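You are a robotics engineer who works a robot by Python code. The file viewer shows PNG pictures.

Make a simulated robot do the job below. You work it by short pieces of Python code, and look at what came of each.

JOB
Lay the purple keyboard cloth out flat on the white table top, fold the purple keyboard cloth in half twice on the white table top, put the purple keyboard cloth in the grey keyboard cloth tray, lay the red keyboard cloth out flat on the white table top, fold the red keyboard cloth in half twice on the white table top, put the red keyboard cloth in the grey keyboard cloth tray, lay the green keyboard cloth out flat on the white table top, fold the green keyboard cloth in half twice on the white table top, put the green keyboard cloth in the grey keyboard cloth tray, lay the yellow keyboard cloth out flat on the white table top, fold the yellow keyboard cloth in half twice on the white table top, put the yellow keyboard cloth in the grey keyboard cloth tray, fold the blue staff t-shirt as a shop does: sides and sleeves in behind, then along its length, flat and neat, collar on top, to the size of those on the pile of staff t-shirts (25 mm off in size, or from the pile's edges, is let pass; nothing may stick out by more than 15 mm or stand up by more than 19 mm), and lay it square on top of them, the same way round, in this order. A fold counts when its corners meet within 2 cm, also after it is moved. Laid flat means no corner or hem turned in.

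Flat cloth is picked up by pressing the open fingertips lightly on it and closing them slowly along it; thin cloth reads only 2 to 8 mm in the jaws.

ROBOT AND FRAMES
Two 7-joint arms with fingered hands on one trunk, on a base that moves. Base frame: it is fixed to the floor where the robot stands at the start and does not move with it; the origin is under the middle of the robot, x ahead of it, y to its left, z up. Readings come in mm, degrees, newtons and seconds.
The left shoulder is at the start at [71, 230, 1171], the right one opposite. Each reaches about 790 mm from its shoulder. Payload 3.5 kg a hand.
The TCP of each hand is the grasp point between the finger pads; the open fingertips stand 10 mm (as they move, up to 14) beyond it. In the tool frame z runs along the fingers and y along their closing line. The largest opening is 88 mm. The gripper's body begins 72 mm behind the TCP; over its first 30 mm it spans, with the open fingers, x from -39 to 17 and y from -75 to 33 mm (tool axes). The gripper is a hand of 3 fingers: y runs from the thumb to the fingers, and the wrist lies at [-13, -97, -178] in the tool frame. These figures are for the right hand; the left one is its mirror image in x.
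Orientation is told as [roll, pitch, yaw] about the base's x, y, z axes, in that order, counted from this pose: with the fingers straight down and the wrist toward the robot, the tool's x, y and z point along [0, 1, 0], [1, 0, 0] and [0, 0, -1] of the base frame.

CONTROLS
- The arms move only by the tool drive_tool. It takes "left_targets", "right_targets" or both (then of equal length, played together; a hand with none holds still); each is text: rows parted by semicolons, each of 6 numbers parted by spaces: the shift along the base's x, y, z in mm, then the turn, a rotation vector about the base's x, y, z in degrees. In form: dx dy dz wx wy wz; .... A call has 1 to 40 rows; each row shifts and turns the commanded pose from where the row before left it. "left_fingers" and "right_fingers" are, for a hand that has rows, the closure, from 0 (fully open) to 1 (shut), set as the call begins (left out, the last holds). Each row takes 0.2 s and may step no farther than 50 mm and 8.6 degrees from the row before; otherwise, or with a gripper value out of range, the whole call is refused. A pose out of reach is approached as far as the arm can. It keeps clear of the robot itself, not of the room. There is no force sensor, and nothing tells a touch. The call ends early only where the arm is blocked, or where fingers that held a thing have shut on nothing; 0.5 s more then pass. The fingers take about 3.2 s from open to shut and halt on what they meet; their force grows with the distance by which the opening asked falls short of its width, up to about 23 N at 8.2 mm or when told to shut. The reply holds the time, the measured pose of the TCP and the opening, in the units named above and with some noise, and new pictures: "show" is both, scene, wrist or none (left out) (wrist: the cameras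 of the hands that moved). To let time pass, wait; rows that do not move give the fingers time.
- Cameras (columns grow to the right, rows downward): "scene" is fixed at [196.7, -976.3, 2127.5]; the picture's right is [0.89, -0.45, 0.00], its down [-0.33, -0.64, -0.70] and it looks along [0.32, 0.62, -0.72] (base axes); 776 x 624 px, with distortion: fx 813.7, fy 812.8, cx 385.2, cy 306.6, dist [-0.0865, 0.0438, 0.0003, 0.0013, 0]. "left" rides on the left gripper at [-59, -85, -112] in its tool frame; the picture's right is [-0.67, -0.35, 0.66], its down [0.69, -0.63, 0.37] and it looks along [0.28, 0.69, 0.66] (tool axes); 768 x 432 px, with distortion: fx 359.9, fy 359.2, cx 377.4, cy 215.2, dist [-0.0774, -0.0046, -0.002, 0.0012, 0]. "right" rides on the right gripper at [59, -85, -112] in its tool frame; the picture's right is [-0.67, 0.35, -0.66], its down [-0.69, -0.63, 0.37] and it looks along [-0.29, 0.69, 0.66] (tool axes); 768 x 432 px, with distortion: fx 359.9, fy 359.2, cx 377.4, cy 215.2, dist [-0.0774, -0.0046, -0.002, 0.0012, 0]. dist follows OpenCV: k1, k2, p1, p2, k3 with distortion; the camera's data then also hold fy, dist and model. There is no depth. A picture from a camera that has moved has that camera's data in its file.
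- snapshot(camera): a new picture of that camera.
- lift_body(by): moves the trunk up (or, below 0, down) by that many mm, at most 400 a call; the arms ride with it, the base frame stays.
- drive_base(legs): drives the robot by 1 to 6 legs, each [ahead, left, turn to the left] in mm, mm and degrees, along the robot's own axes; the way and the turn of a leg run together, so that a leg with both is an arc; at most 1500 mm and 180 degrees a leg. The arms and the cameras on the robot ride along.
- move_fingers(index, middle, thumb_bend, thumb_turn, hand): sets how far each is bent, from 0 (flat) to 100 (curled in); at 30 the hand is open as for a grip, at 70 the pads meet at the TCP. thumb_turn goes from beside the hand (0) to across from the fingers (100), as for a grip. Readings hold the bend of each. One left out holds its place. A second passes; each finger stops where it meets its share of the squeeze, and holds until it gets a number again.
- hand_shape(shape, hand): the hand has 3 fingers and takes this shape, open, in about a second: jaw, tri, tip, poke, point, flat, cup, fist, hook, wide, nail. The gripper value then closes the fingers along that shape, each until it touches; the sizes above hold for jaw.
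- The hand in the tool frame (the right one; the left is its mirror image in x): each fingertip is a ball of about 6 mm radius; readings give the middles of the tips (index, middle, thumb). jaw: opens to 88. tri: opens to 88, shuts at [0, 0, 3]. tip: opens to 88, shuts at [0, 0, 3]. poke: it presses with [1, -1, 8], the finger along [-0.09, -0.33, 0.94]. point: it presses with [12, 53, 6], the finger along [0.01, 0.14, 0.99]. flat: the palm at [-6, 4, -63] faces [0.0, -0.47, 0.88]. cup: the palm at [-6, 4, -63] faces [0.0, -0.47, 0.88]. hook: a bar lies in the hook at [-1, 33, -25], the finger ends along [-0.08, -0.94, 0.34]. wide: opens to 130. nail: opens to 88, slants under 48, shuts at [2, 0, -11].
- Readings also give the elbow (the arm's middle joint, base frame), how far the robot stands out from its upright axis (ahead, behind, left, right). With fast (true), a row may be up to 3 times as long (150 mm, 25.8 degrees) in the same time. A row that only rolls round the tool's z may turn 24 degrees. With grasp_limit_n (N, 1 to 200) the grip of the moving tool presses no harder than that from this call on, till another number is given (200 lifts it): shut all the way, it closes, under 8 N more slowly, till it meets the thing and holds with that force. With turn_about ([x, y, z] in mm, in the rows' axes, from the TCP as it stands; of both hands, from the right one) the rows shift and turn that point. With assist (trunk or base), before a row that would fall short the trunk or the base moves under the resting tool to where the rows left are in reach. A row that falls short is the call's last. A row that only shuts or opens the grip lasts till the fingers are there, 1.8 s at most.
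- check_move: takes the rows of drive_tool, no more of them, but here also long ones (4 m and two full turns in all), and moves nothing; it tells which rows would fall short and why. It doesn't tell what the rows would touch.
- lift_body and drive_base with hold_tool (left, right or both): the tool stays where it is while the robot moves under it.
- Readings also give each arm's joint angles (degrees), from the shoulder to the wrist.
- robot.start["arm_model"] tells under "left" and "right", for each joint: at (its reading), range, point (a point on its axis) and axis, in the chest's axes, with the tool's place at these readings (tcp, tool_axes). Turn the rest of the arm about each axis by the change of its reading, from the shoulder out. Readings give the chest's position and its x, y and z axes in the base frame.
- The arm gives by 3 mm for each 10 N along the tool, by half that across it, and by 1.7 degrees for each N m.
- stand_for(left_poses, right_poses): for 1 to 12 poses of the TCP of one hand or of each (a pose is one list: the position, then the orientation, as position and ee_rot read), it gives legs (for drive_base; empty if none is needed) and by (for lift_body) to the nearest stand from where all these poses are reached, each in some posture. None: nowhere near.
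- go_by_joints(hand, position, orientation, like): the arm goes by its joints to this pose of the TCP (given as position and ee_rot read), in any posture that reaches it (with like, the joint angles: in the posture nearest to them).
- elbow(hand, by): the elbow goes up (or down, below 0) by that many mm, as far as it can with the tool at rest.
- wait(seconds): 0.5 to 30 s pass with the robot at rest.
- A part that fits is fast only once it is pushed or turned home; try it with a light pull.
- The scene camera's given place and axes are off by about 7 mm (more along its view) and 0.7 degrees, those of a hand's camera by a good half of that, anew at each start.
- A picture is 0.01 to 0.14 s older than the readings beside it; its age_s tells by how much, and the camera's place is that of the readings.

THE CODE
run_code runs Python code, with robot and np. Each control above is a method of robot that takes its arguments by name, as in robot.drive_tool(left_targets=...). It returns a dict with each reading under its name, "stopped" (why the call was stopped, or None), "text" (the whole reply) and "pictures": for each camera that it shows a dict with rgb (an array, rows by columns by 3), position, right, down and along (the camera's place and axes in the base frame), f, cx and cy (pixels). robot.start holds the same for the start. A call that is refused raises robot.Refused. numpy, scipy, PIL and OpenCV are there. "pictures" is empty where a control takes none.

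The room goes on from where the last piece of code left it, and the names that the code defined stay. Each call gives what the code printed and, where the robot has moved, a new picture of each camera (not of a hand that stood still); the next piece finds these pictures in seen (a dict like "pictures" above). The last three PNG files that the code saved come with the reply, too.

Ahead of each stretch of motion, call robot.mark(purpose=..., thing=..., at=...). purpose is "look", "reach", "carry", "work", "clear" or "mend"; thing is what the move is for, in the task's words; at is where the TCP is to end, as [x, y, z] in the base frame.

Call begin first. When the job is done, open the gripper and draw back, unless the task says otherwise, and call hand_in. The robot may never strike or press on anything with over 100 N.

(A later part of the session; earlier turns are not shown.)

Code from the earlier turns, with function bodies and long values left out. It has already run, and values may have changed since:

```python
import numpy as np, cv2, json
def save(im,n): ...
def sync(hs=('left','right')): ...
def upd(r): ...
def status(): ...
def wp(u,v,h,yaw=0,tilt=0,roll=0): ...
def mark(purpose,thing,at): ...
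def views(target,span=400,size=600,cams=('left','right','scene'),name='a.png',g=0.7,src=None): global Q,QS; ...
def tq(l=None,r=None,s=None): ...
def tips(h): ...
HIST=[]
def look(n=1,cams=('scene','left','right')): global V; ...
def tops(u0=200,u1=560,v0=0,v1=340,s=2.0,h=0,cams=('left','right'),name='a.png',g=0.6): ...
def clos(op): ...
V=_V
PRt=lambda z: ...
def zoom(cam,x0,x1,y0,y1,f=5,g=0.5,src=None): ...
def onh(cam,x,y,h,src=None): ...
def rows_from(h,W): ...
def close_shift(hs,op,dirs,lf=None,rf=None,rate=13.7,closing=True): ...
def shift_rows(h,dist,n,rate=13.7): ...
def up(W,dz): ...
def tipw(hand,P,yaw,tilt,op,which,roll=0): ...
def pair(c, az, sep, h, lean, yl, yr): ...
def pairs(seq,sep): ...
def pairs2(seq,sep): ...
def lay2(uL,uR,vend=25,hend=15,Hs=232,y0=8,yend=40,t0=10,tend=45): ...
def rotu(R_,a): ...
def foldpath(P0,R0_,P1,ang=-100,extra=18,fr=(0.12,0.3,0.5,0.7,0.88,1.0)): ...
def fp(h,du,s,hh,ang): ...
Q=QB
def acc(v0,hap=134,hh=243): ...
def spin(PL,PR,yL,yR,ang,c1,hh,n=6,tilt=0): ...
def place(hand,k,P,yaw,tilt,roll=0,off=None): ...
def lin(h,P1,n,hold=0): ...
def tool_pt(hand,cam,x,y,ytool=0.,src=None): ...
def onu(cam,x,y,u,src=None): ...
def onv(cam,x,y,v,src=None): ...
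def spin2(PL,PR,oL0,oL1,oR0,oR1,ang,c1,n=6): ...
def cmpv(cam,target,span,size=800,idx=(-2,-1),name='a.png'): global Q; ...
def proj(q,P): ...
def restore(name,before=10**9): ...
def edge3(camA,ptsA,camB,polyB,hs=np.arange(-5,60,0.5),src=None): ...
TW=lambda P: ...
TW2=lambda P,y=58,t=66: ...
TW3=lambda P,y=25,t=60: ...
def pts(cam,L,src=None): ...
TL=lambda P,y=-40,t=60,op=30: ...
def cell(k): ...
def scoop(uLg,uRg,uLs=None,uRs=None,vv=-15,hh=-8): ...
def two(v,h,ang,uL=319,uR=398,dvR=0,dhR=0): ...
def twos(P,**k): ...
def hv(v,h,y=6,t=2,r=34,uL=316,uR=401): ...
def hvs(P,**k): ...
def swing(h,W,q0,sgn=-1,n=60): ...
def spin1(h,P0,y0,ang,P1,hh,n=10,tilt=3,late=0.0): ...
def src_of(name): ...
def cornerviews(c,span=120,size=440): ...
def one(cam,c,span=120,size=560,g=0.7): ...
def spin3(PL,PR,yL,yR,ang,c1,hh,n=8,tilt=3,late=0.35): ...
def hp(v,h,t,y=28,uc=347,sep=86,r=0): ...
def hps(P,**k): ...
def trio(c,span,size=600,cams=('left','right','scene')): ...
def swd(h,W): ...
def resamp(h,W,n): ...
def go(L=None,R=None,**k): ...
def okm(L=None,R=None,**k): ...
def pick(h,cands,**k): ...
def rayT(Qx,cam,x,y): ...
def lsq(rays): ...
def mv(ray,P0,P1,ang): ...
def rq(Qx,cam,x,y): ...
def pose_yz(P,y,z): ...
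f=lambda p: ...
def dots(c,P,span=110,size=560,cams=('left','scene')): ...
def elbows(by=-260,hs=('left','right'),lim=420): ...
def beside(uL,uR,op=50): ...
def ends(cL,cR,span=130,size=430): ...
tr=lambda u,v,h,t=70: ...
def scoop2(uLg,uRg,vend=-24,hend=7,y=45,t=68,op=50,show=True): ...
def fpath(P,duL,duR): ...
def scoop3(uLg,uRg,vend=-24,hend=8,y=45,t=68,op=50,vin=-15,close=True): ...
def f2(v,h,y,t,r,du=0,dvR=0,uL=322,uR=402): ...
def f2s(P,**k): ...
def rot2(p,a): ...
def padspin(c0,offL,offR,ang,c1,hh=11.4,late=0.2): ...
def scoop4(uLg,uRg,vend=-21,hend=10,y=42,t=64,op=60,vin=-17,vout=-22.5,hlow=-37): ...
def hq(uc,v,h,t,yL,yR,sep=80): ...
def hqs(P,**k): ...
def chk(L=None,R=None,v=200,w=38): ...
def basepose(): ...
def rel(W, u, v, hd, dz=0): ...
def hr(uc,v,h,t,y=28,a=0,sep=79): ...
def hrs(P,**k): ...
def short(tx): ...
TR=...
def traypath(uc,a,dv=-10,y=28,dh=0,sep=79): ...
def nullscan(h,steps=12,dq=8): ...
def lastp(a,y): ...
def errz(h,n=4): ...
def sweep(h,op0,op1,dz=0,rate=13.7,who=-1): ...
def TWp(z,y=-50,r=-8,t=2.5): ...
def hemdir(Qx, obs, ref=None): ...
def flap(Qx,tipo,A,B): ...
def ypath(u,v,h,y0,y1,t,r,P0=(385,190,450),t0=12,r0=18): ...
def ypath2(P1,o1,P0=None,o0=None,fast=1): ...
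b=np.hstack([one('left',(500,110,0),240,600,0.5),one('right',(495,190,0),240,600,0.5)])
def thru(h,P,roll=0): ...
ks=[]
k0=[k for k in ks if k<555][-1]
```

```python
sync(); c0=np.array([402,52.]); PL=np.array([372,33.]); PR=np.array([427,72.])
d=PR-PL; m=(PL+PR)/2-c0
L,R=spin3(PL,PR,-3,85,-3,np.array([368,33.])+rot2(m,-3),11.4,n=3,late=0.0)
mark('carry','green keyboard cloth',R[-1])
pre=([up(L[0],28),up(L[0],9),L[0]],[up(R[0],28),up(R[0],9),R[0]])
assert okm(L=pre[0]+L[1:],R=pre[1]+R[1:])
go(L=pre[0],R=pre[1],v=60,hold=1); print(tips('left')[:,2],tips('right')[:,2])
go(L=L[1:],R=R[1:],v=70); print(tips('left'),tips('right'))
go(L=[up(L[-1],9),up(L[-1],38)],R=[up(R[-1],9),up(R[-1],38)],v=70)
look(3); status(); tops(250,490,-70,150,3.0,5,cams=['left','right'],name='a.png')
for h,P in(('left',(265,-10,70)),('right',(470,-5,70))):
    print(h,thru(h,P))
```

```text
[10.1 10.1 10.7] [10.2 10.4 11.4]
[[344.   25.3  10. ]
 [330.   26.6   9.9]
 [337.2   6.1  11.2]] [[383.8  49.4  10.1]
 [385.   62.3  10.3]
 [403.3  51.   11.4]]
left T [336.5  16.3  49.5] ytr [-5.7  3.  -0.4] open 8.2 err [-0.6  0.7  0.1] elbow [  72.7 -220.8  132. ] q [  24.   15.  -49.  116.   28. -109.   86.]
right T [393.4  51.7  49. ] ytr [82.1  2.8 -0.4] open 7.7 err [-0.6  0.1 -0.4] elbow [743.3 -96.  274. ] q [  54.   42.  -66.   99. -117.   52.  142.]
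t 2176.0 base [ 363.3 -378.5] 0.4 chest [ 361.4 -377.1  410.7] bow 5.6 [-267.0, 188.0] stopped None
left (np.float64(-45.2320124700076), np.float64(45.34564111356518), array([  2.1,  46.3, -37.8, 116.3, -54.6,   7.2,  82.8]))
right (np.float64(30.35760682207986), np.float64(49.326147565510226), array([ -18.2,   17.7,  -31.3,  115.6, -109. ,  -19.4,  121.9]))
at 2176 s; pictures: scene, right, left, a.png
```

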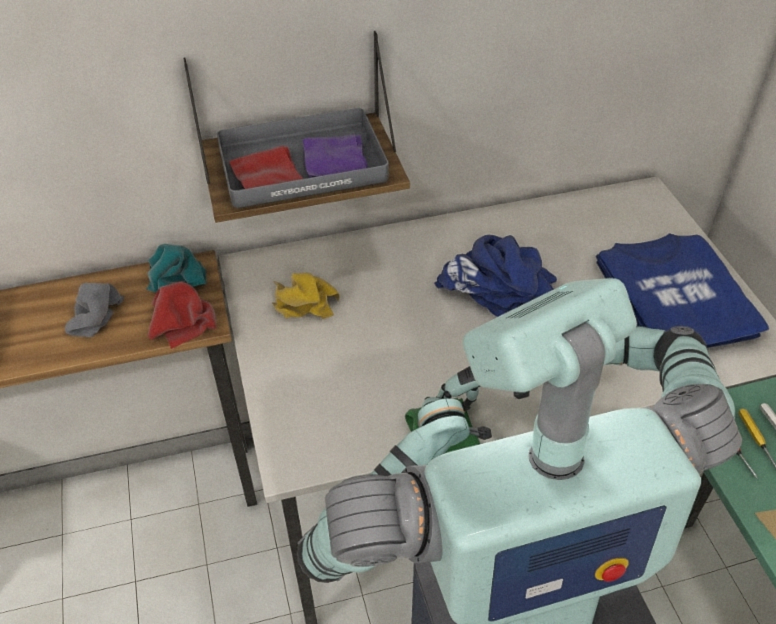

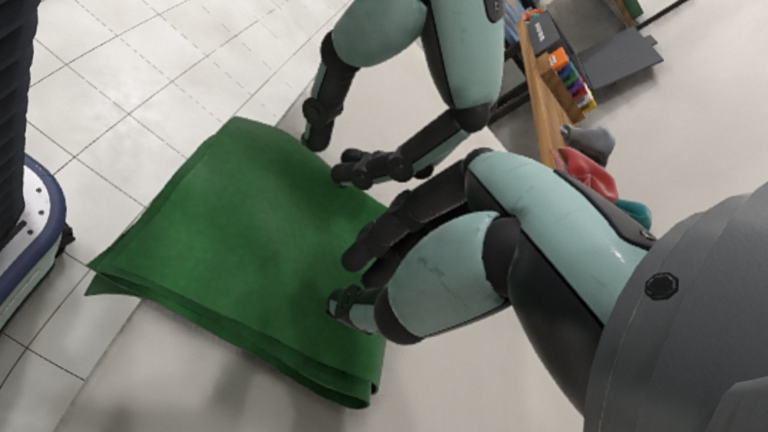

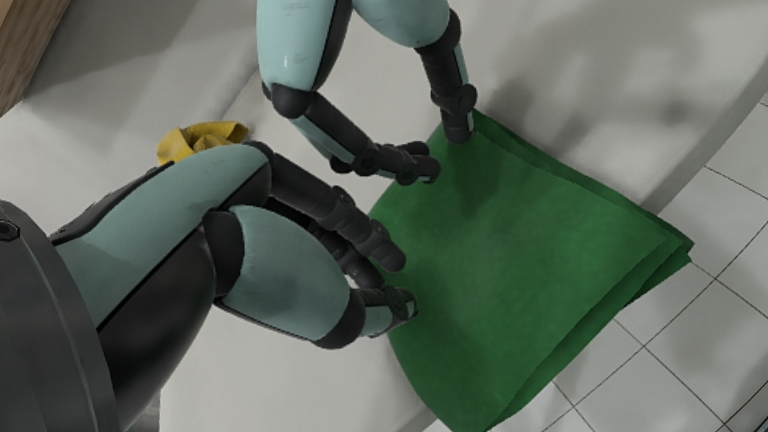

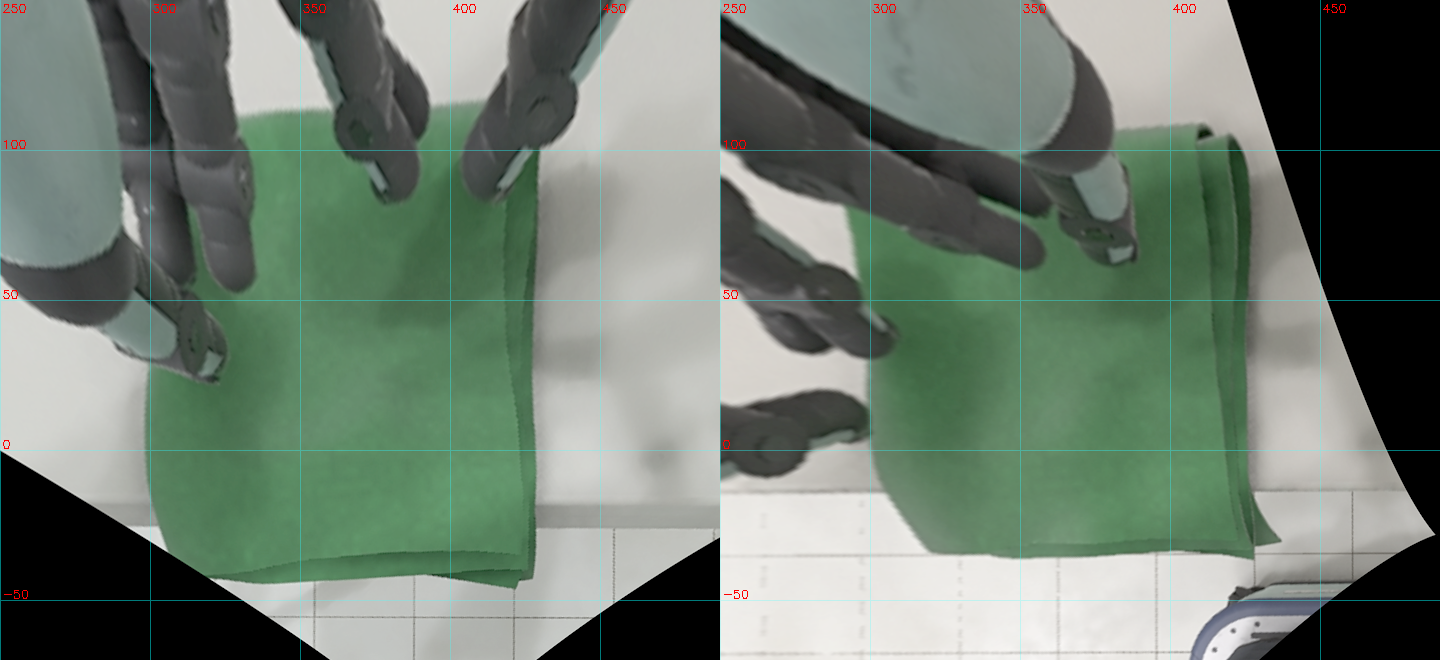

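```python
sync(); mark('reach','green keyboard cloth',(472,-24,8))
elbows(by=-150,lim=235); sync(); status()
yr,tr_,q=thru('right',(462,5,62)); print(yr,tr_,q)
Lp=[wp(300,4,56,-20,22,0),wp(270,-10,48,-33,42,0),wp(258,-24,34,-39,56,0),wp(256,-24,8,-40,60,0)]
Rp=[wp(430,28,60,55,24,0),wp(462,5,56,yr,tr_,0),wp(472,-22,36,38,57,0),wp(472,-24,8,40,60,0)]
assert okm(L=Lp,R=Rp)
go(L=Lp,R=Rp,lf=clos(60),rf=clos(60),v=150,w=42)
look(3); status(); views((365,-30,-5),200,850,cams=('left','right'),name='a.png')
```

```text
[(np.float64(132.0), array([  24.,   15.,  -49.,  116.,   28., -109.,   86.])), (np.float64(148.0), array([  29.,   15.,  -23.,   97., -158.,   98.,  106.]))]
left T [336.1  15.8  49.8] ytr [-5.7  3.  -0.4] open 8.2 err [0. 0. 0.] elbow [  72.7 -220.8  132. ] q [  24.   15.  -49.  116.   28. -109.   86.]
right T [393.   51.5  49.1] ytr [82.1  3.  -0.2] open 7.6 err [0. 0. 0.] elbow [ 650.8 -185.9  148. ] q [  29.   15.  -23.   97. -158.   98.  106.]
t 2177.2 base [ 363.3 -378.5] 0.4 chest [ 360.5 -377.7  410.9] bow 5.5 [-267.0, 188.0] stopped None
27.920593248457408 49.7511750242017 [ -17.9   12.4  -30.5  112.9 -106.9  -19.4  116.4]
left T [257.1 -23.3   8.2] ytr [-40.2  59.9   0.3] open 59.7 err [1.1 0.7 0.2] elbow [ -77.9 -297.2  184. ] q [  11.   46.  -65.   98. -110.  -49.  166.]
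right T [471.8 -23.3   7.8] ytr [39.2 59.8  0.6] open 62.3 err [-0.2  0.7 -0.2] elbow [ 647.6 -434.8  125. ] q [-17.  10. -12.  97. -61.  45.  41.]
t 2180.9 base [ 363.3 -378.5] 0.4 chest [ 360.5 -379.2  410.9] bow 5.5 [-267.0, 188.0] stopped None
at 2181 s; pictures: scene, right, left, a.png
```

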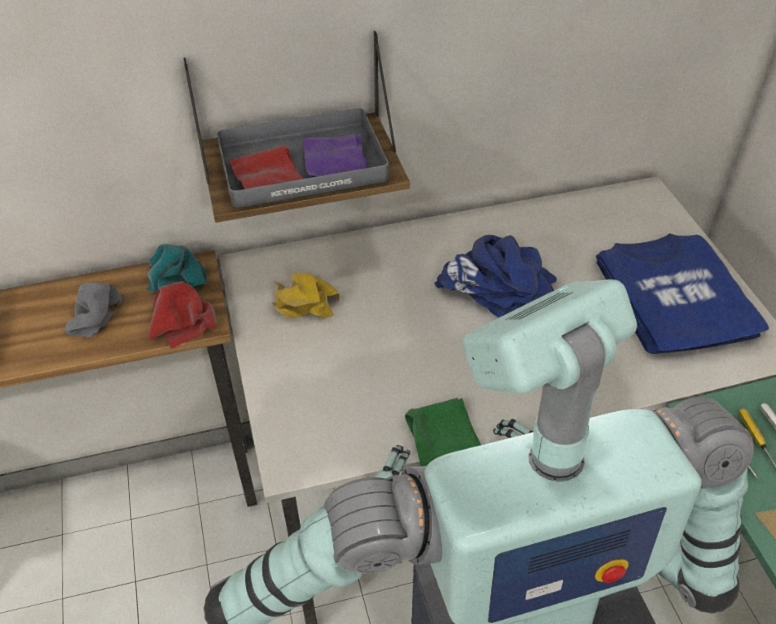

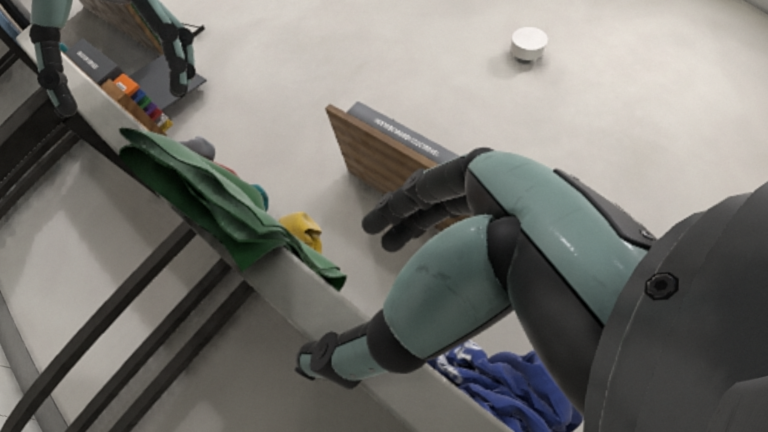

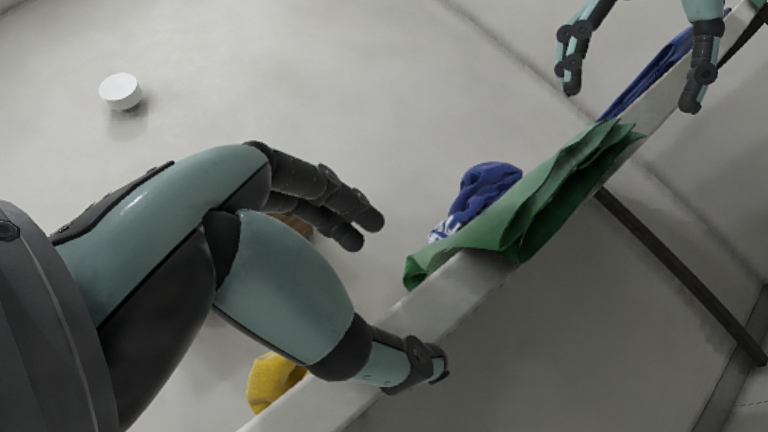

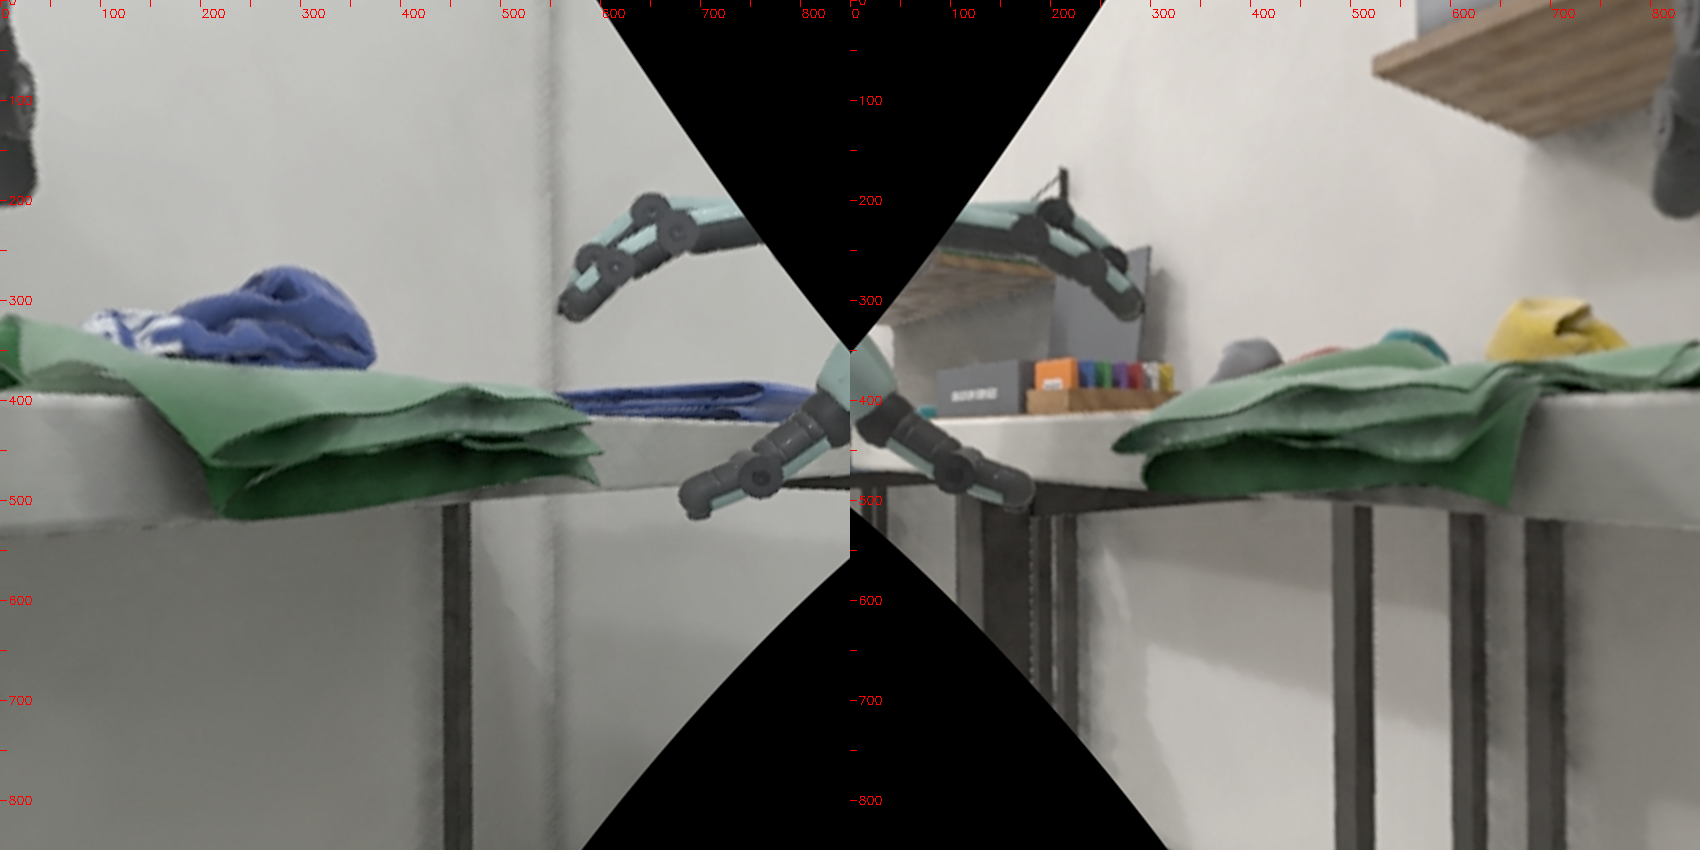

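```python
P={}
for n,l,r in [('lowcrease',(222,515),(295,487)),('topcrease',(212,455),(263,445)),('L1',(598,484),(658,504)),('L2',(603,455),(630,440)),('L3',(592,425),(638,405)),('L4',(570,400),(640,372))]:
    P[n]=tq(l=l,r=r); print(n,P[n])
uLg,uRg=334,409
tl=lambda u,v,h: tipw('left',(u,v,h),-42,64,60,'thumb'); tr=lambda u,v,h: tipw('right',(u,v,h),42,64,60,'thumb')
L=[tl(280,-24,-37),tl(uLg,-17,-37),tl(uLg,-22,-12)]; R=[tr(450,-24,-37),tr(uRg,-17,-37),tr(uRg,-22,-12)]
for yy in (30,36,42):
  for a in (0,-8,8):
    L0,R0_=hrs([(370,-12,38,58,39,0),(365,22,100,46,(yy+39)/2,a/2),(360,70,180,40,yy,a),(350,115,300,38,yy,a),(335,150,430,38,yy,a),(320,165,525,40,yy,a)])
    ok,n,tx=chk(L+L0,R+R0_); print(yy,a,ok,n,short(tx))
print(src_of('byj')); print(src_of('nullscan'))
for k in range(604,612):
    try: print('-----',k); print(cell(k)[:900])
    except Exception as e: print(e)
```

```text
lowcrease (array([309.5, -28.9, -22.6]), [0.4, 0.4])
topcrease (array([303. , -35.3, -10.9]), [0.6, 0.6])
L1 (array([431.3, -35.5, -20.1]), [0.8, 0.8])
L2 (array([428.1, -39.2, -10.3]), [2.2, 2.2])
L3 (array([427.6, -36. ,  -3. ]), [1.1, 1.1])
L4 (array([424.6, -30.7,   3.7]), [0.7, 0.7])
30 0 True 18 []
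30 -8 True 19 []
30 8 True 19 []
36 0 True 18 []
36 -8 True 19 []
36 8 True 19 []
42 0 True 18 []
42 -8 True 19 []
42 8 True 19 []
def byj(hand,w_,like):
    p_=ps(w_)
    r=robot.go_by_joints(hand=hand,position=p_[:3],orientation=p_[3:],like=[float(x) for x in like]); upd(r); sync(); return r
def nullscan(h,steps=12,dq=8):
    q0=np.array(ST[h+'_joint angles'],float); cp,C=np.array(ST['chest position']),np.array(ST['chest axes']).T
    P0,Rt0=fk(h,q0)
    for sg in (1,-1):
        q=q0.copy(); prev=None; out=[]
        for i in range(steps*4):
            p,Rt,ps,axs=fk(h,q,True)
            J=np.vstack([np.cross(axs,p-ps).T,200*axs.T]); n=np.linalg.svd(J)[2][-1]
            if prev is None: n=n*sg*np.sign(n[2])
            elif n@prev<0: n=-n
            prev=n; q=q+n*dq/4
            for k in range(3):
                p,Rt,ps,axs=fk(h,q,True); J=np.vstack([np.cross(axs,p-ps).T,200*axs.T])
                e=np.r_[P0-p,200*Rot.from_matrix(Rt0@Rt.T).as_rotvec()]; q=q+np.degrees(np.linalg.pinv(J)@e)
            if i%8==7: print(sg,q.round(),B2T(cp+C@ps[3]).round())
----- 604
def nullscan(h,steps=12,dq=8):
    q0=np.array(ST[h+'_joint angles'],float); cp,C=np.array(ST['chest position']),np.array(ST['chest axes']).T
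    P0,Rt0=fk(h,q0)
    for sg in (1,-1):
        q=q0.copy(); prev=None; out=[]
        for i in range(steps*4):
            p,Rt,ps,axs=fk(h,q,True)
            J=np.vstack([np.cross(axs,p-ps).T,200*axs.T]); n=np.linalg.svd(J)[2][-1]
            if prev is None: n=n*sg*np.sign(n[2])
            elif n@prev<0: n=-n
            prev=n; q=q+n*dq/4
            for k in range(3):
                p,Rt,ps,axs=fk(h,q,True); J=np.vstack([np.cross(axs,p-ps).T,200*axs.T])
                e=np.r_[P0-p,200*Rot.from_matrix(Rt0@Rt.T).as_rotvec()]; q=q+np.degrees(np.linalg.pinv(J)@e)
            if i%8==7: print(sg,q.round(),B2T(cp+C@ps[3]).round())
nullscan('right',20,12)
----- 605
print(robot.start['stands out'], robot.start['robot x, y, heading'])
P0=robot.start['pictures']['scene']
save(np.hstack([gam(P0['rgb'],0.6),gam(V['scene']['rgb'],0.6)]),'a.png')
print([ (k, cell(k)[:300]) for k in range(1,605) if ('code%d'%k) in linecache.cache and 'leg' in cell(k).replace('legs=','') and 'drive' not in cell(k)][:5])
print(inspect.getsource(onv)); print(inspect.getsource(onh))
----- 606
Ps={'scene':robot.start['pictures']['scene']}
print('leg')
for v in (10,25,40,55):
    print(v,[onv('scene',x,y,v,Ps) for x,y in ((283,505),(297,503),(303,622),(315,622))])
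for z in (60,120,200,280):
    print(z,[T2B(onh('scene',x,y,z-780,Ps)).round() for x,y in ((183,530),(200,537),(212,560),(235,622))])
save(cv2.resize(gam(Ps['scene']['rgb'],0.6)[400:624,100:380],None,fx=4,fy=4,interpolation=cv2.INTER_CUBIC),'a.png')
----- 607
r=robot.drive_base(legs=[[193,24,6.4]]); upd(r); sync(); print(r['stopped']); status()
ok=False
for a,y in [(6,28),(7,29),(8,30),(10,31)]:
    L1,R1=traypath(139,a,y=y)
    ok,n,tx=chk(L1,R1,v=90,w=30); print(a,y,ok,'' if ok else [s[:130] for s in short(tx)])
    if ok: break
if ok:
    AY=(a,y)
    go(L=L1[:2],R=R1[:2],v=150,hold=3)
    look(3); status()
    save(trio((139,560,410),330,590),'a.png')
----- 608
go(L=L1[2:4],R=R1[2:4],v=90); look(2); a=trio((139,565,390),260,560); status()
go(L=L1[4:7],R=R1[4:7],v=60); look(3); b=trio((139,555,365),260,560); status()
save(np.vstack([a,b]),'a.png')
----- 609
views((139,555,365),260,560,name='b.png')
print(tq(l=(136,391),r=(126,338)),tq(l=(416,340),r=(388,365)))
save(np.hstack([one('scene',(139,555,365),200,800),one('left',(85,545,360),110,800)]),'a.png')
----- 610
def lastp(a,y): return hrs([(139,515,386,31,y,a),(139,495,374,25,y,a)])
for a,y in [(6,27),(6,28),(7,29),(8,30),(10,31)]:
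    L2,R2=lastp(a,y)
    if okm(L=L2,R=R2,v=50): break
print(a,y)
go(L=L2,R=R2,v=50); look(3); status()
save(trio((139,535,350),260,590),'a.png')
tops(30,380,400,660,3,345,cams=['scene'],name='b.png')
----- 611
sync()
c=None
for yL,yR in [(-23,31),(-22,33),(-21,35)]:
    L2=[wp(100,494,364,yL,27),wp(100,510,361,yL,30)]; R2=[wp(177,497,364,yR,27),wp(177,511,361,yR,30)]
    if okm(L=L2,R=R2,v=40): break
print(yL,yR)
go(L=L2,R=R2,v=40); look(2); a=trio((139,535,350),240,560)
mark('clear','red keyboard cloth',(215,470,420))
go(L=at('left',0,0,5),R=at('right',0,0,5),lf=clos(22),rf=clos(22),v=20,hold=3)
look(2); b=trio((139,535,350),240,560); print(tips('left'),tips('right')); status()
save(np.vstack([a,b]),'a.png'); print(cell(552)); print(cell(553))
at 2181 s; pictures: scene
```

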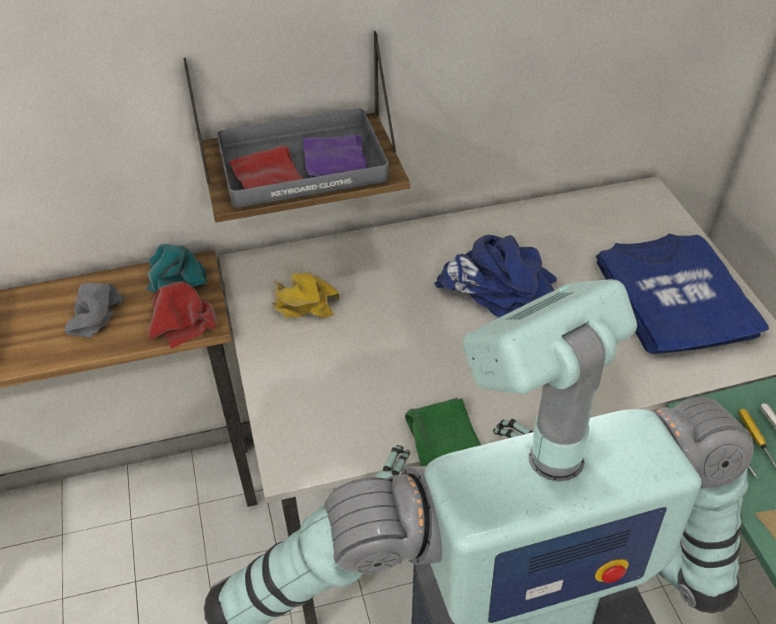

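```python
sync(); uLg,uRg=331.5,410.5
L=[tl(280,-24,-37),tl(uLg,-17,-37),tl(uLg,-22,-12)]; R=[tr(450,-24,-37),tr(uRg,-17,-37),tr(uRg,-22,-12)]
L0,R0_=hrs([(370,-12,38,58,39,0),(365,22,100,46,36,0),(360,70,180,40,33,0),(350,115,300,38,31,0),(335,150,430,38,30,0),(320,165,525,40,30,0)])
TRS=[(565,525,42),(578,470,52),(568,445,50),(554,423,45),(538,404,38),(515,390,31),(488,378,25)]
good=False
for (bu,bv,hd,dz) in [(324,-184,0,0),(324,-184,0,135),(340,-184,0,0)]:
  for a,y in [(0,28),(0,32),(-4,30)]:
    L1,R1=hrs([(280,v,h,t,y,a) for v,h,t in [(420,530,41)]+TRS])
    L1=[rel(w,bu,bv,hd,dz) for w in L1]; R1=[rel(w,bu,bv,hd,dz) for w in R1]
    ok,n,tx=chk(L+L0+L1,R+R0_+R1,v=260,w=42); print(bu,bv,hd,dz,a,y,ok,n,[s[:150] for s in short(tx)]); good|=ok
if good:
    mark('reach','green keyboard cloth',(uRg,-21,10))
    scoop4(uLg,uRg); status(); tops(250,490,-70,150,2.7,6,cams=['scene'],name='b.png')
```

```text
324 -184 0 0 0 28 True 23 []
324 -184 0 0 0 32 True 23 []
324 -184 0 0 -4 30 True 23 []
324 -184 0 135 0 28 True 25 []
324 -184 0 135 0 32 True 25 []
324 -184 0 135 -4 30 True 25 []
340 -184 0 0 0 28 True 23 []
340 -184 0 0 0 32 True 23 []
340 -184 0 0 -4 30 True 23 []
left T [330.7 -22.4  11. ] ytr [-42.   64.3   0.2] open 0.0 err [-0.8 -1.4  1. ] elbow [ -29.  -281.9  151. ] q [  14.   35.  -68.   93. -111.  -50.  163.]
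right T [410.  -21.1  11.5] ytr [42.3 64.5 -0.4] open 0.0 err [-0.5 -0.1  1.5] elbow [ 639.  -413.1  117. ] q [-13.   9. -22.  92. -48.  43.  27.]
t 2188.2 base [ 363.3 -378.5] 0.4 chest [ 360.6 -379.4  411.1] bow 5.4 [-267.0, 188.0] stopped None
at 2188 s; pictures: scene, right, left, a.png, b.png
```

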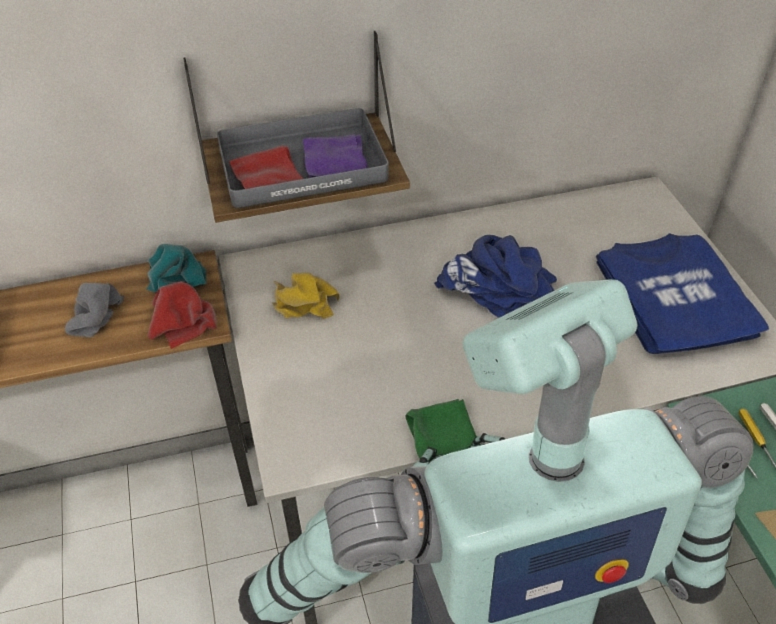

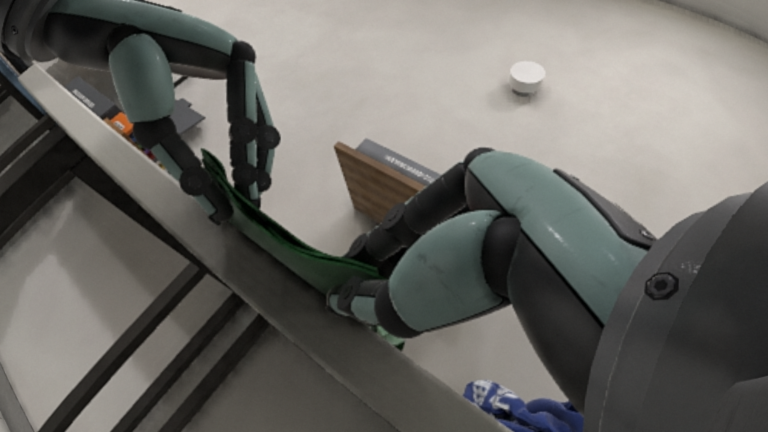

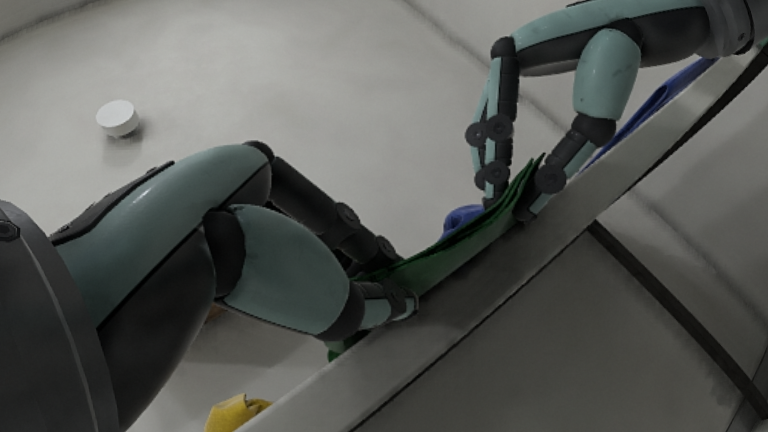

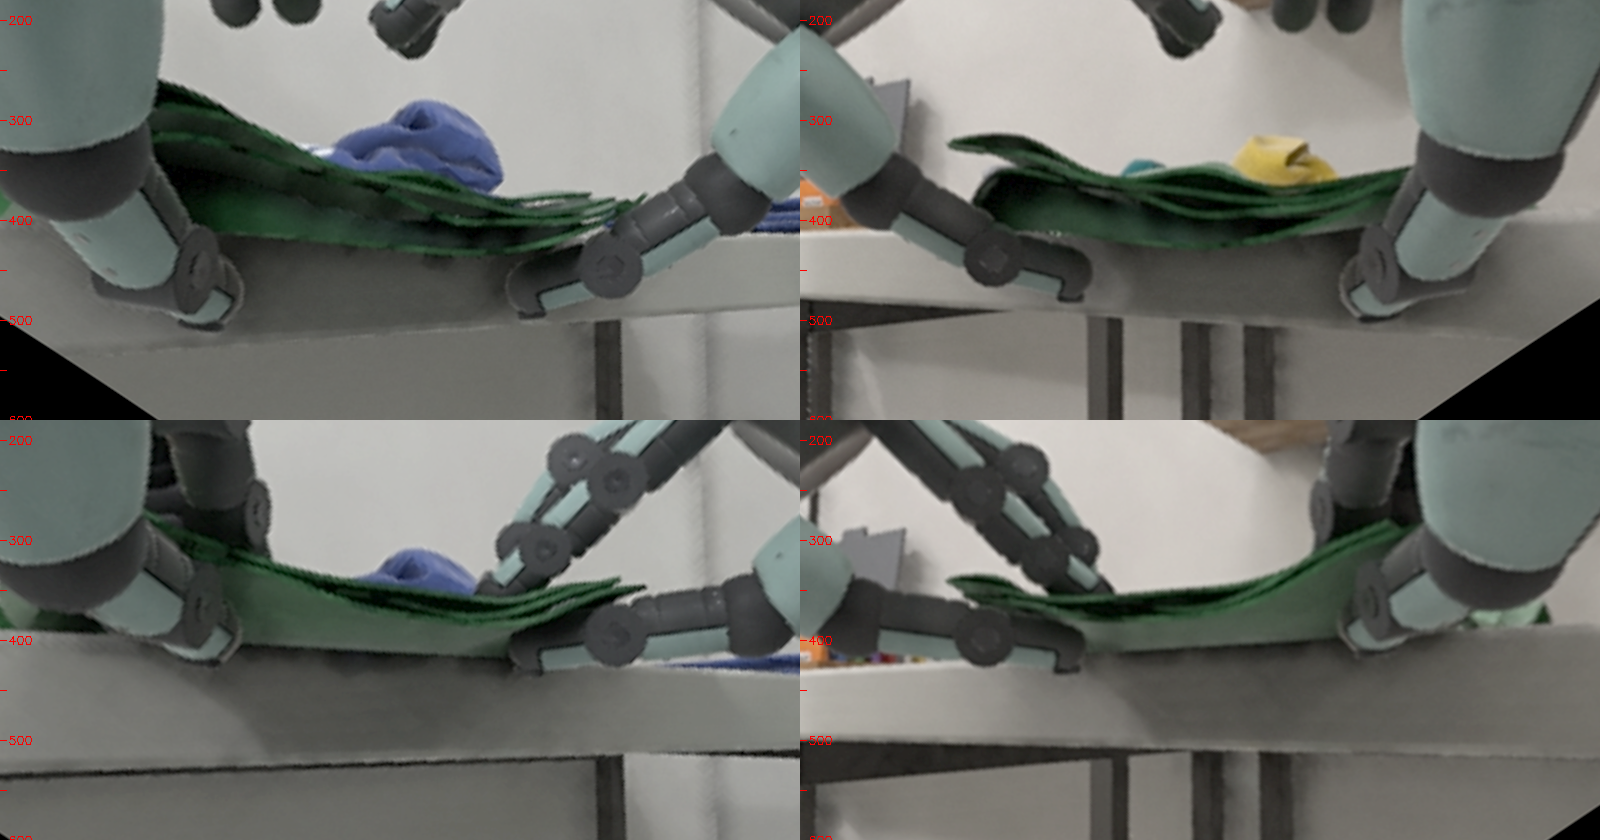

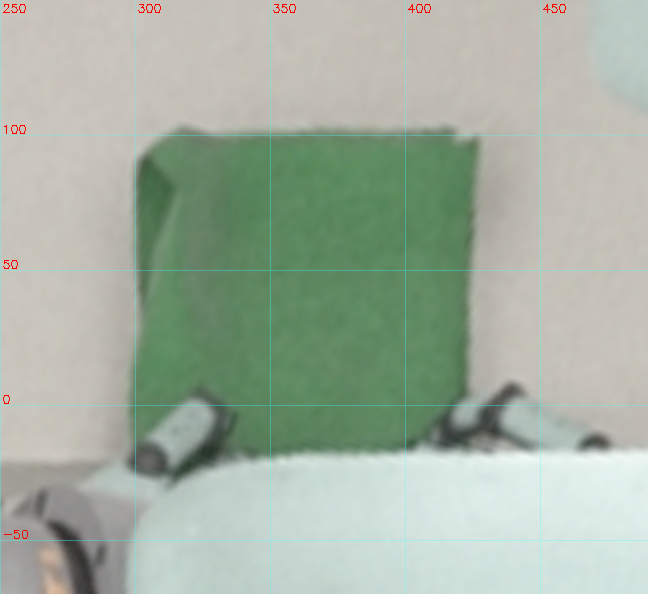

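```python
sync(); mark('carry','green keyboard cloth',(322,488,378))
L0,R0_=hrs([(370,-12,38,58,39,0),(365,22,100,46,36,0),(360,70,180,40,33,0),(350,115,300,38,31,0),(335,150,430,38,30,0),(322,165,525,40,30,0)])
go(L=L0,R=R0_,v=150); status()
r=robot.drive_base(legs=[[193,38,-0.4]]); upd(r); sync(); print(r['stopped']); status()
for y in (28,30,32):
    L1,R1=hrs([(282,v,h,t,y,0) for v,h,t in [(430,530,41)]+TRS])
    ok,n,tx=chk(L1,R1,v=90,w=30); print(y,ok,short(tx))
    if ok: break
if ok:
    go(L=L1[:2],R=R1[:2],v=140,hold=4)
look(3); status()
save(trio((282,560,420),330,590),'a.png')
```

```text
left T [283.6 165.1 523.9] ytr [-29.8  40.   -0.4] open 0.0 err [ 1.1  0.1 -1.1] elbow [-57.3 -82.5 462. ] q [ 85.  60. -39. 113.  73. -70.  67.]
right T [360.5 165.8 523.3] ytr [30.2 39.4  0. ] open 0.0 err [-1.   0.8 -1.7] elbow [684.3 -28.7 418. ] q [ 84.  38. -30. 108.  67. -90.  70.]
t 2192.6 base [ 363.3 -378.5] 0.4 chest [ 360.4 -376.3  410.6] bow 5.6 [-267.0, 188.0] stopped None
None
left T [248.8 363.8 522.7] ytr [-30.3  39.8  -0.6] open 0.0 err [0. 0. 0.] elbow [-94.5 115.1 461. ] q [ 85.  60. -39. 113.  74. -70.  67.]
right T [325.9 363.3 522. ] ytr [29.7 39.4  0.3] open 0.0 err [0. 0. 0.] elbow [649.1 164.2 417. ] q [ 84.  38. -30. 108.  67. -90.  69.]
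t 2194.9 base [ 324.7 -183.9] -0.1 chest [ 321.7 -179.1  410.6] bow 5.7 [-266.0, 188.0] stopped None
28 True []
left T [243.9 563.1 525.9] ytr [-27.8  42.1  -0.3] open 0.0 err [ 1.4 -1.9  0.9] elbow [ 21.9 169.  466. ] q [ 94.  37. -41.  55.  76. -46.  21.]
right T [320.7 563.3 525.7] ytr [27.8 42.1  0.2] open 0.0 err [-0.8 -1.7  0.7] elbow [551.6 176.5 462. ] q [ 97.  23. -32.  47.  62. -49.  24.]
t 2198.0 base [ 324.7 -184. ] -0.1 chest [ 322.  -180.1  410.6] bow 5.7 [-266.0, 188.0] stopped None
at 2198 s; pictures: scene, right, left, a.png
```

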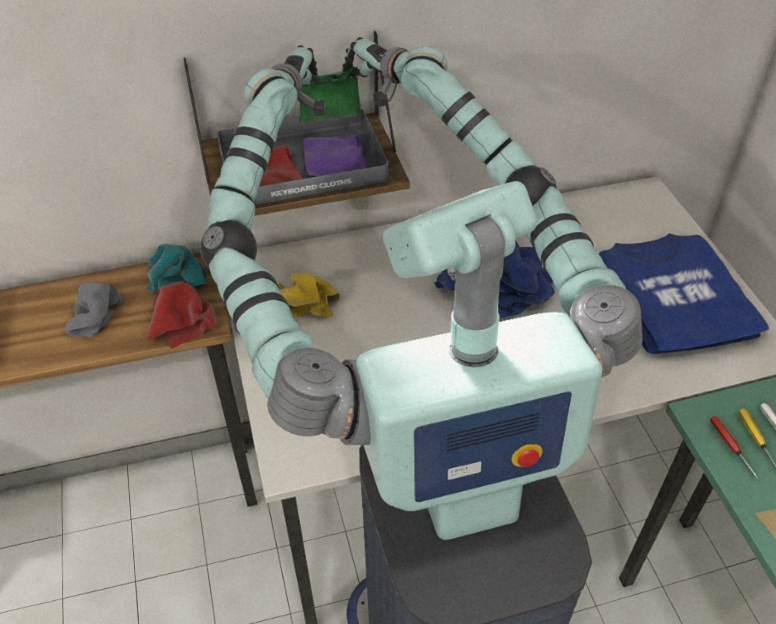

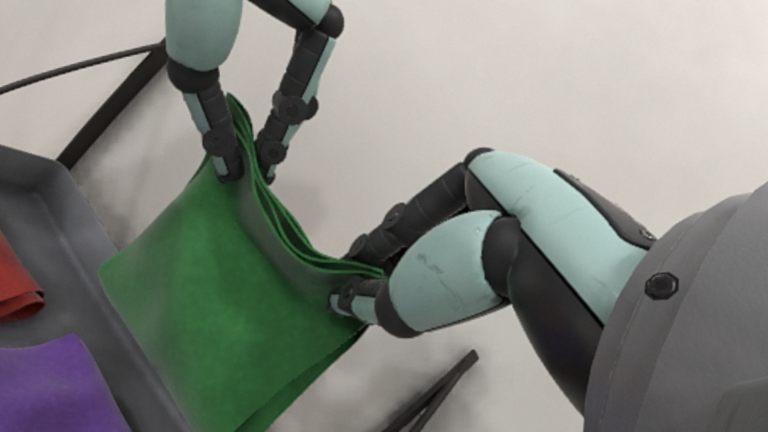

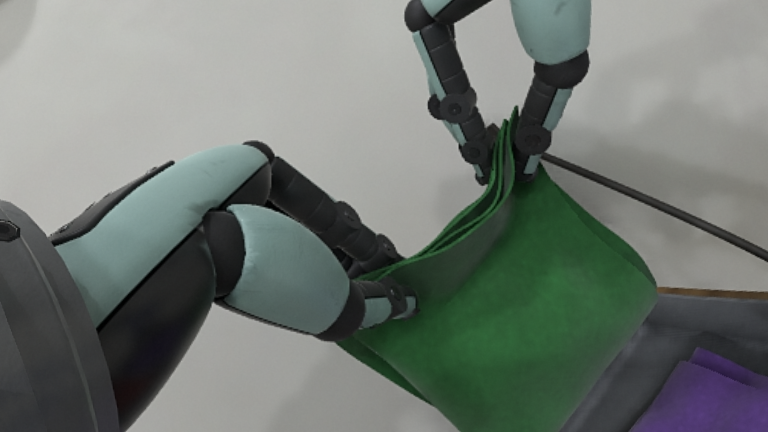

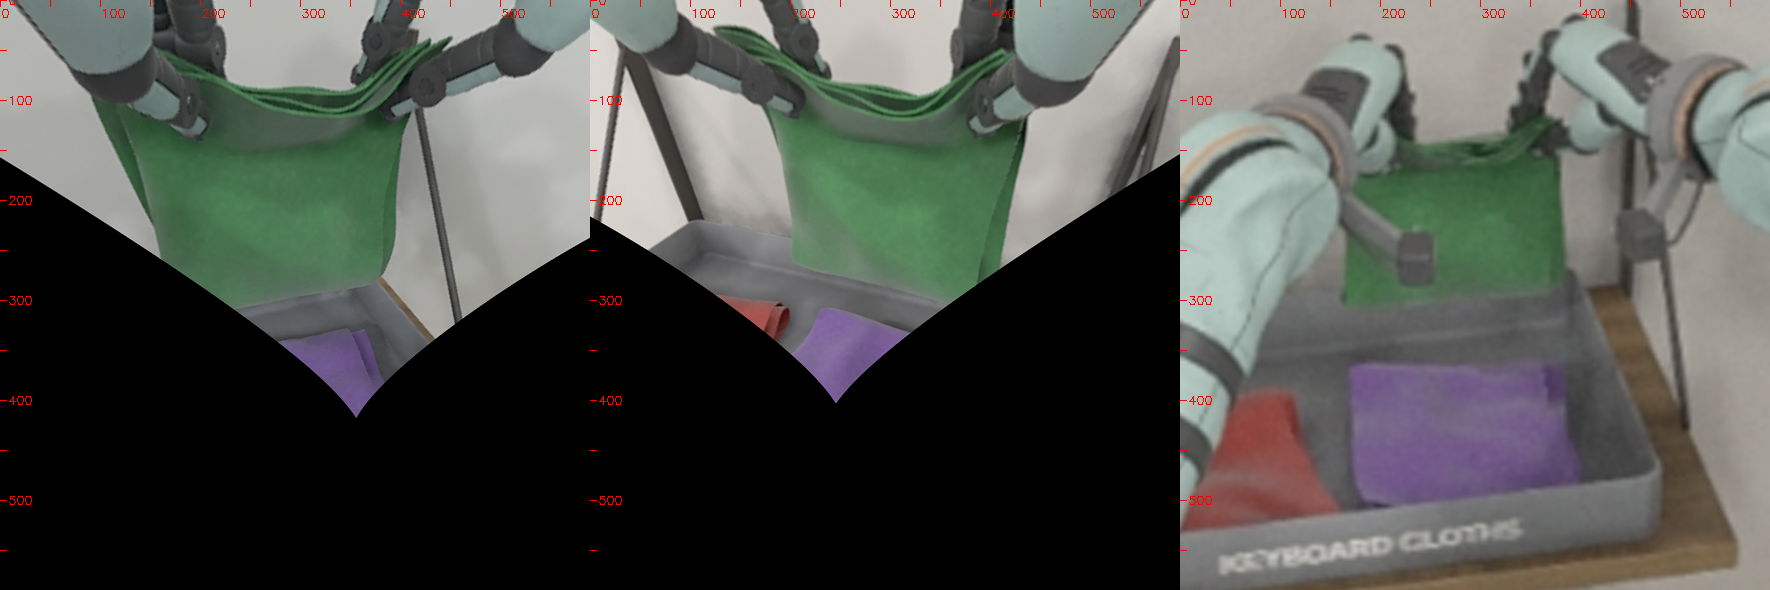

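```python
print(tq(r=(203,263),s=(163,302)),tq(l=(383,277),s=(385,285)))
sync()
L1,R1=hrs([(282,v,h,t,28,0) for v,h,t in [(570,497,47),(575,470,52),(566,446,50),(553,424,45)]])
go(L=L1[:2],R=R1[:2],v=90); look(2); a=trio((280,570,390),260,560); Qa=dict(Q); status()
go(L=L1[2:],R=R1[2:],v=60); look(2); b=trio((280,560,375),260,560); status()
save(np.vstack([a,b]),'a.png')
```

```text
Traceback (most recent call last):
  File "code682", line 2, in <module>
    print(tq(r=(203,263),s=(163,302)),tq(l=(383,277),s=(385,285)))
          ~~^^^^^^^^^^^^^^^^^^^^^^^^^
  File "code18", line 3, in tq
    obs=[(Q[c],*a) for c,a in(('left',l),('right',r),('scene',s)) if a is not None]
          ~^^^
KeyError: 'scene'
at 2198 s; pictures: none, as the robot has not moved
```

```python
sync()
L1,R1=hrs([(282,v,h,t,28,0) for v,h,t in [(570,497,47),(575,470,52),(566,446,50),(553,424,45)]])
go(L=L1[:2],R=R1[:2],v=90); look(2); a=trio((280,570,390),260,560); status()
go(L=L1[2:],R=R1[2:],v=60); look(2); b=trio((280,560,375),260,560); status()
save(np.vstack([a,b]),'a.png')
```

```text
left T [242.7 574.6 470.6] ytr [-28.2  51.8   0.3] open 0.0 err [ 0.2 -0.4  0.6] elbow [  4.1 166.3 405. ] q [ 82.  37. -39.  62.  58. -30.  24.]
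right T [321.7 574.  470.1] ytr [28.  52.2 -0. ] open 0.0 err [ 0.2 -1.   0.1] elbow [571.  176.5 393. ] q [ 84.  22. -31.  56.  44. -33.  28.]
t 2199.5 base [ 324.7 -183.9] -0.1 chest [ 321.9 -180.1  410.6] bow 5.7 [-266.0, 188.0] stopped None
left T [243.1 552.3 423.7] ytr [-28.1  45.2  -0.1] open 0.0 err [ 0.6 -0.7 -0.3] elbow [-11.8 159.  383. ] q [ 78.  38. -39.  71.  57. -38.  31.]
right T [321.2 552.  424.2] ytr [28.3 45.3 -0. ] open 0.0 err [-0.3 -1.   0.2] elbow [583.1 171.9 368. ] q [ 79.  23. -31.  64.  45. -43.  32.]
t 2201.3 base [ 324.7 -183.9] -0.1 chest [ 322.  -180.3  410.6] bow 5.7 [-266.0, 188.0] stopped None
at 2201 s; pictures: scene, right, left, a.png
```

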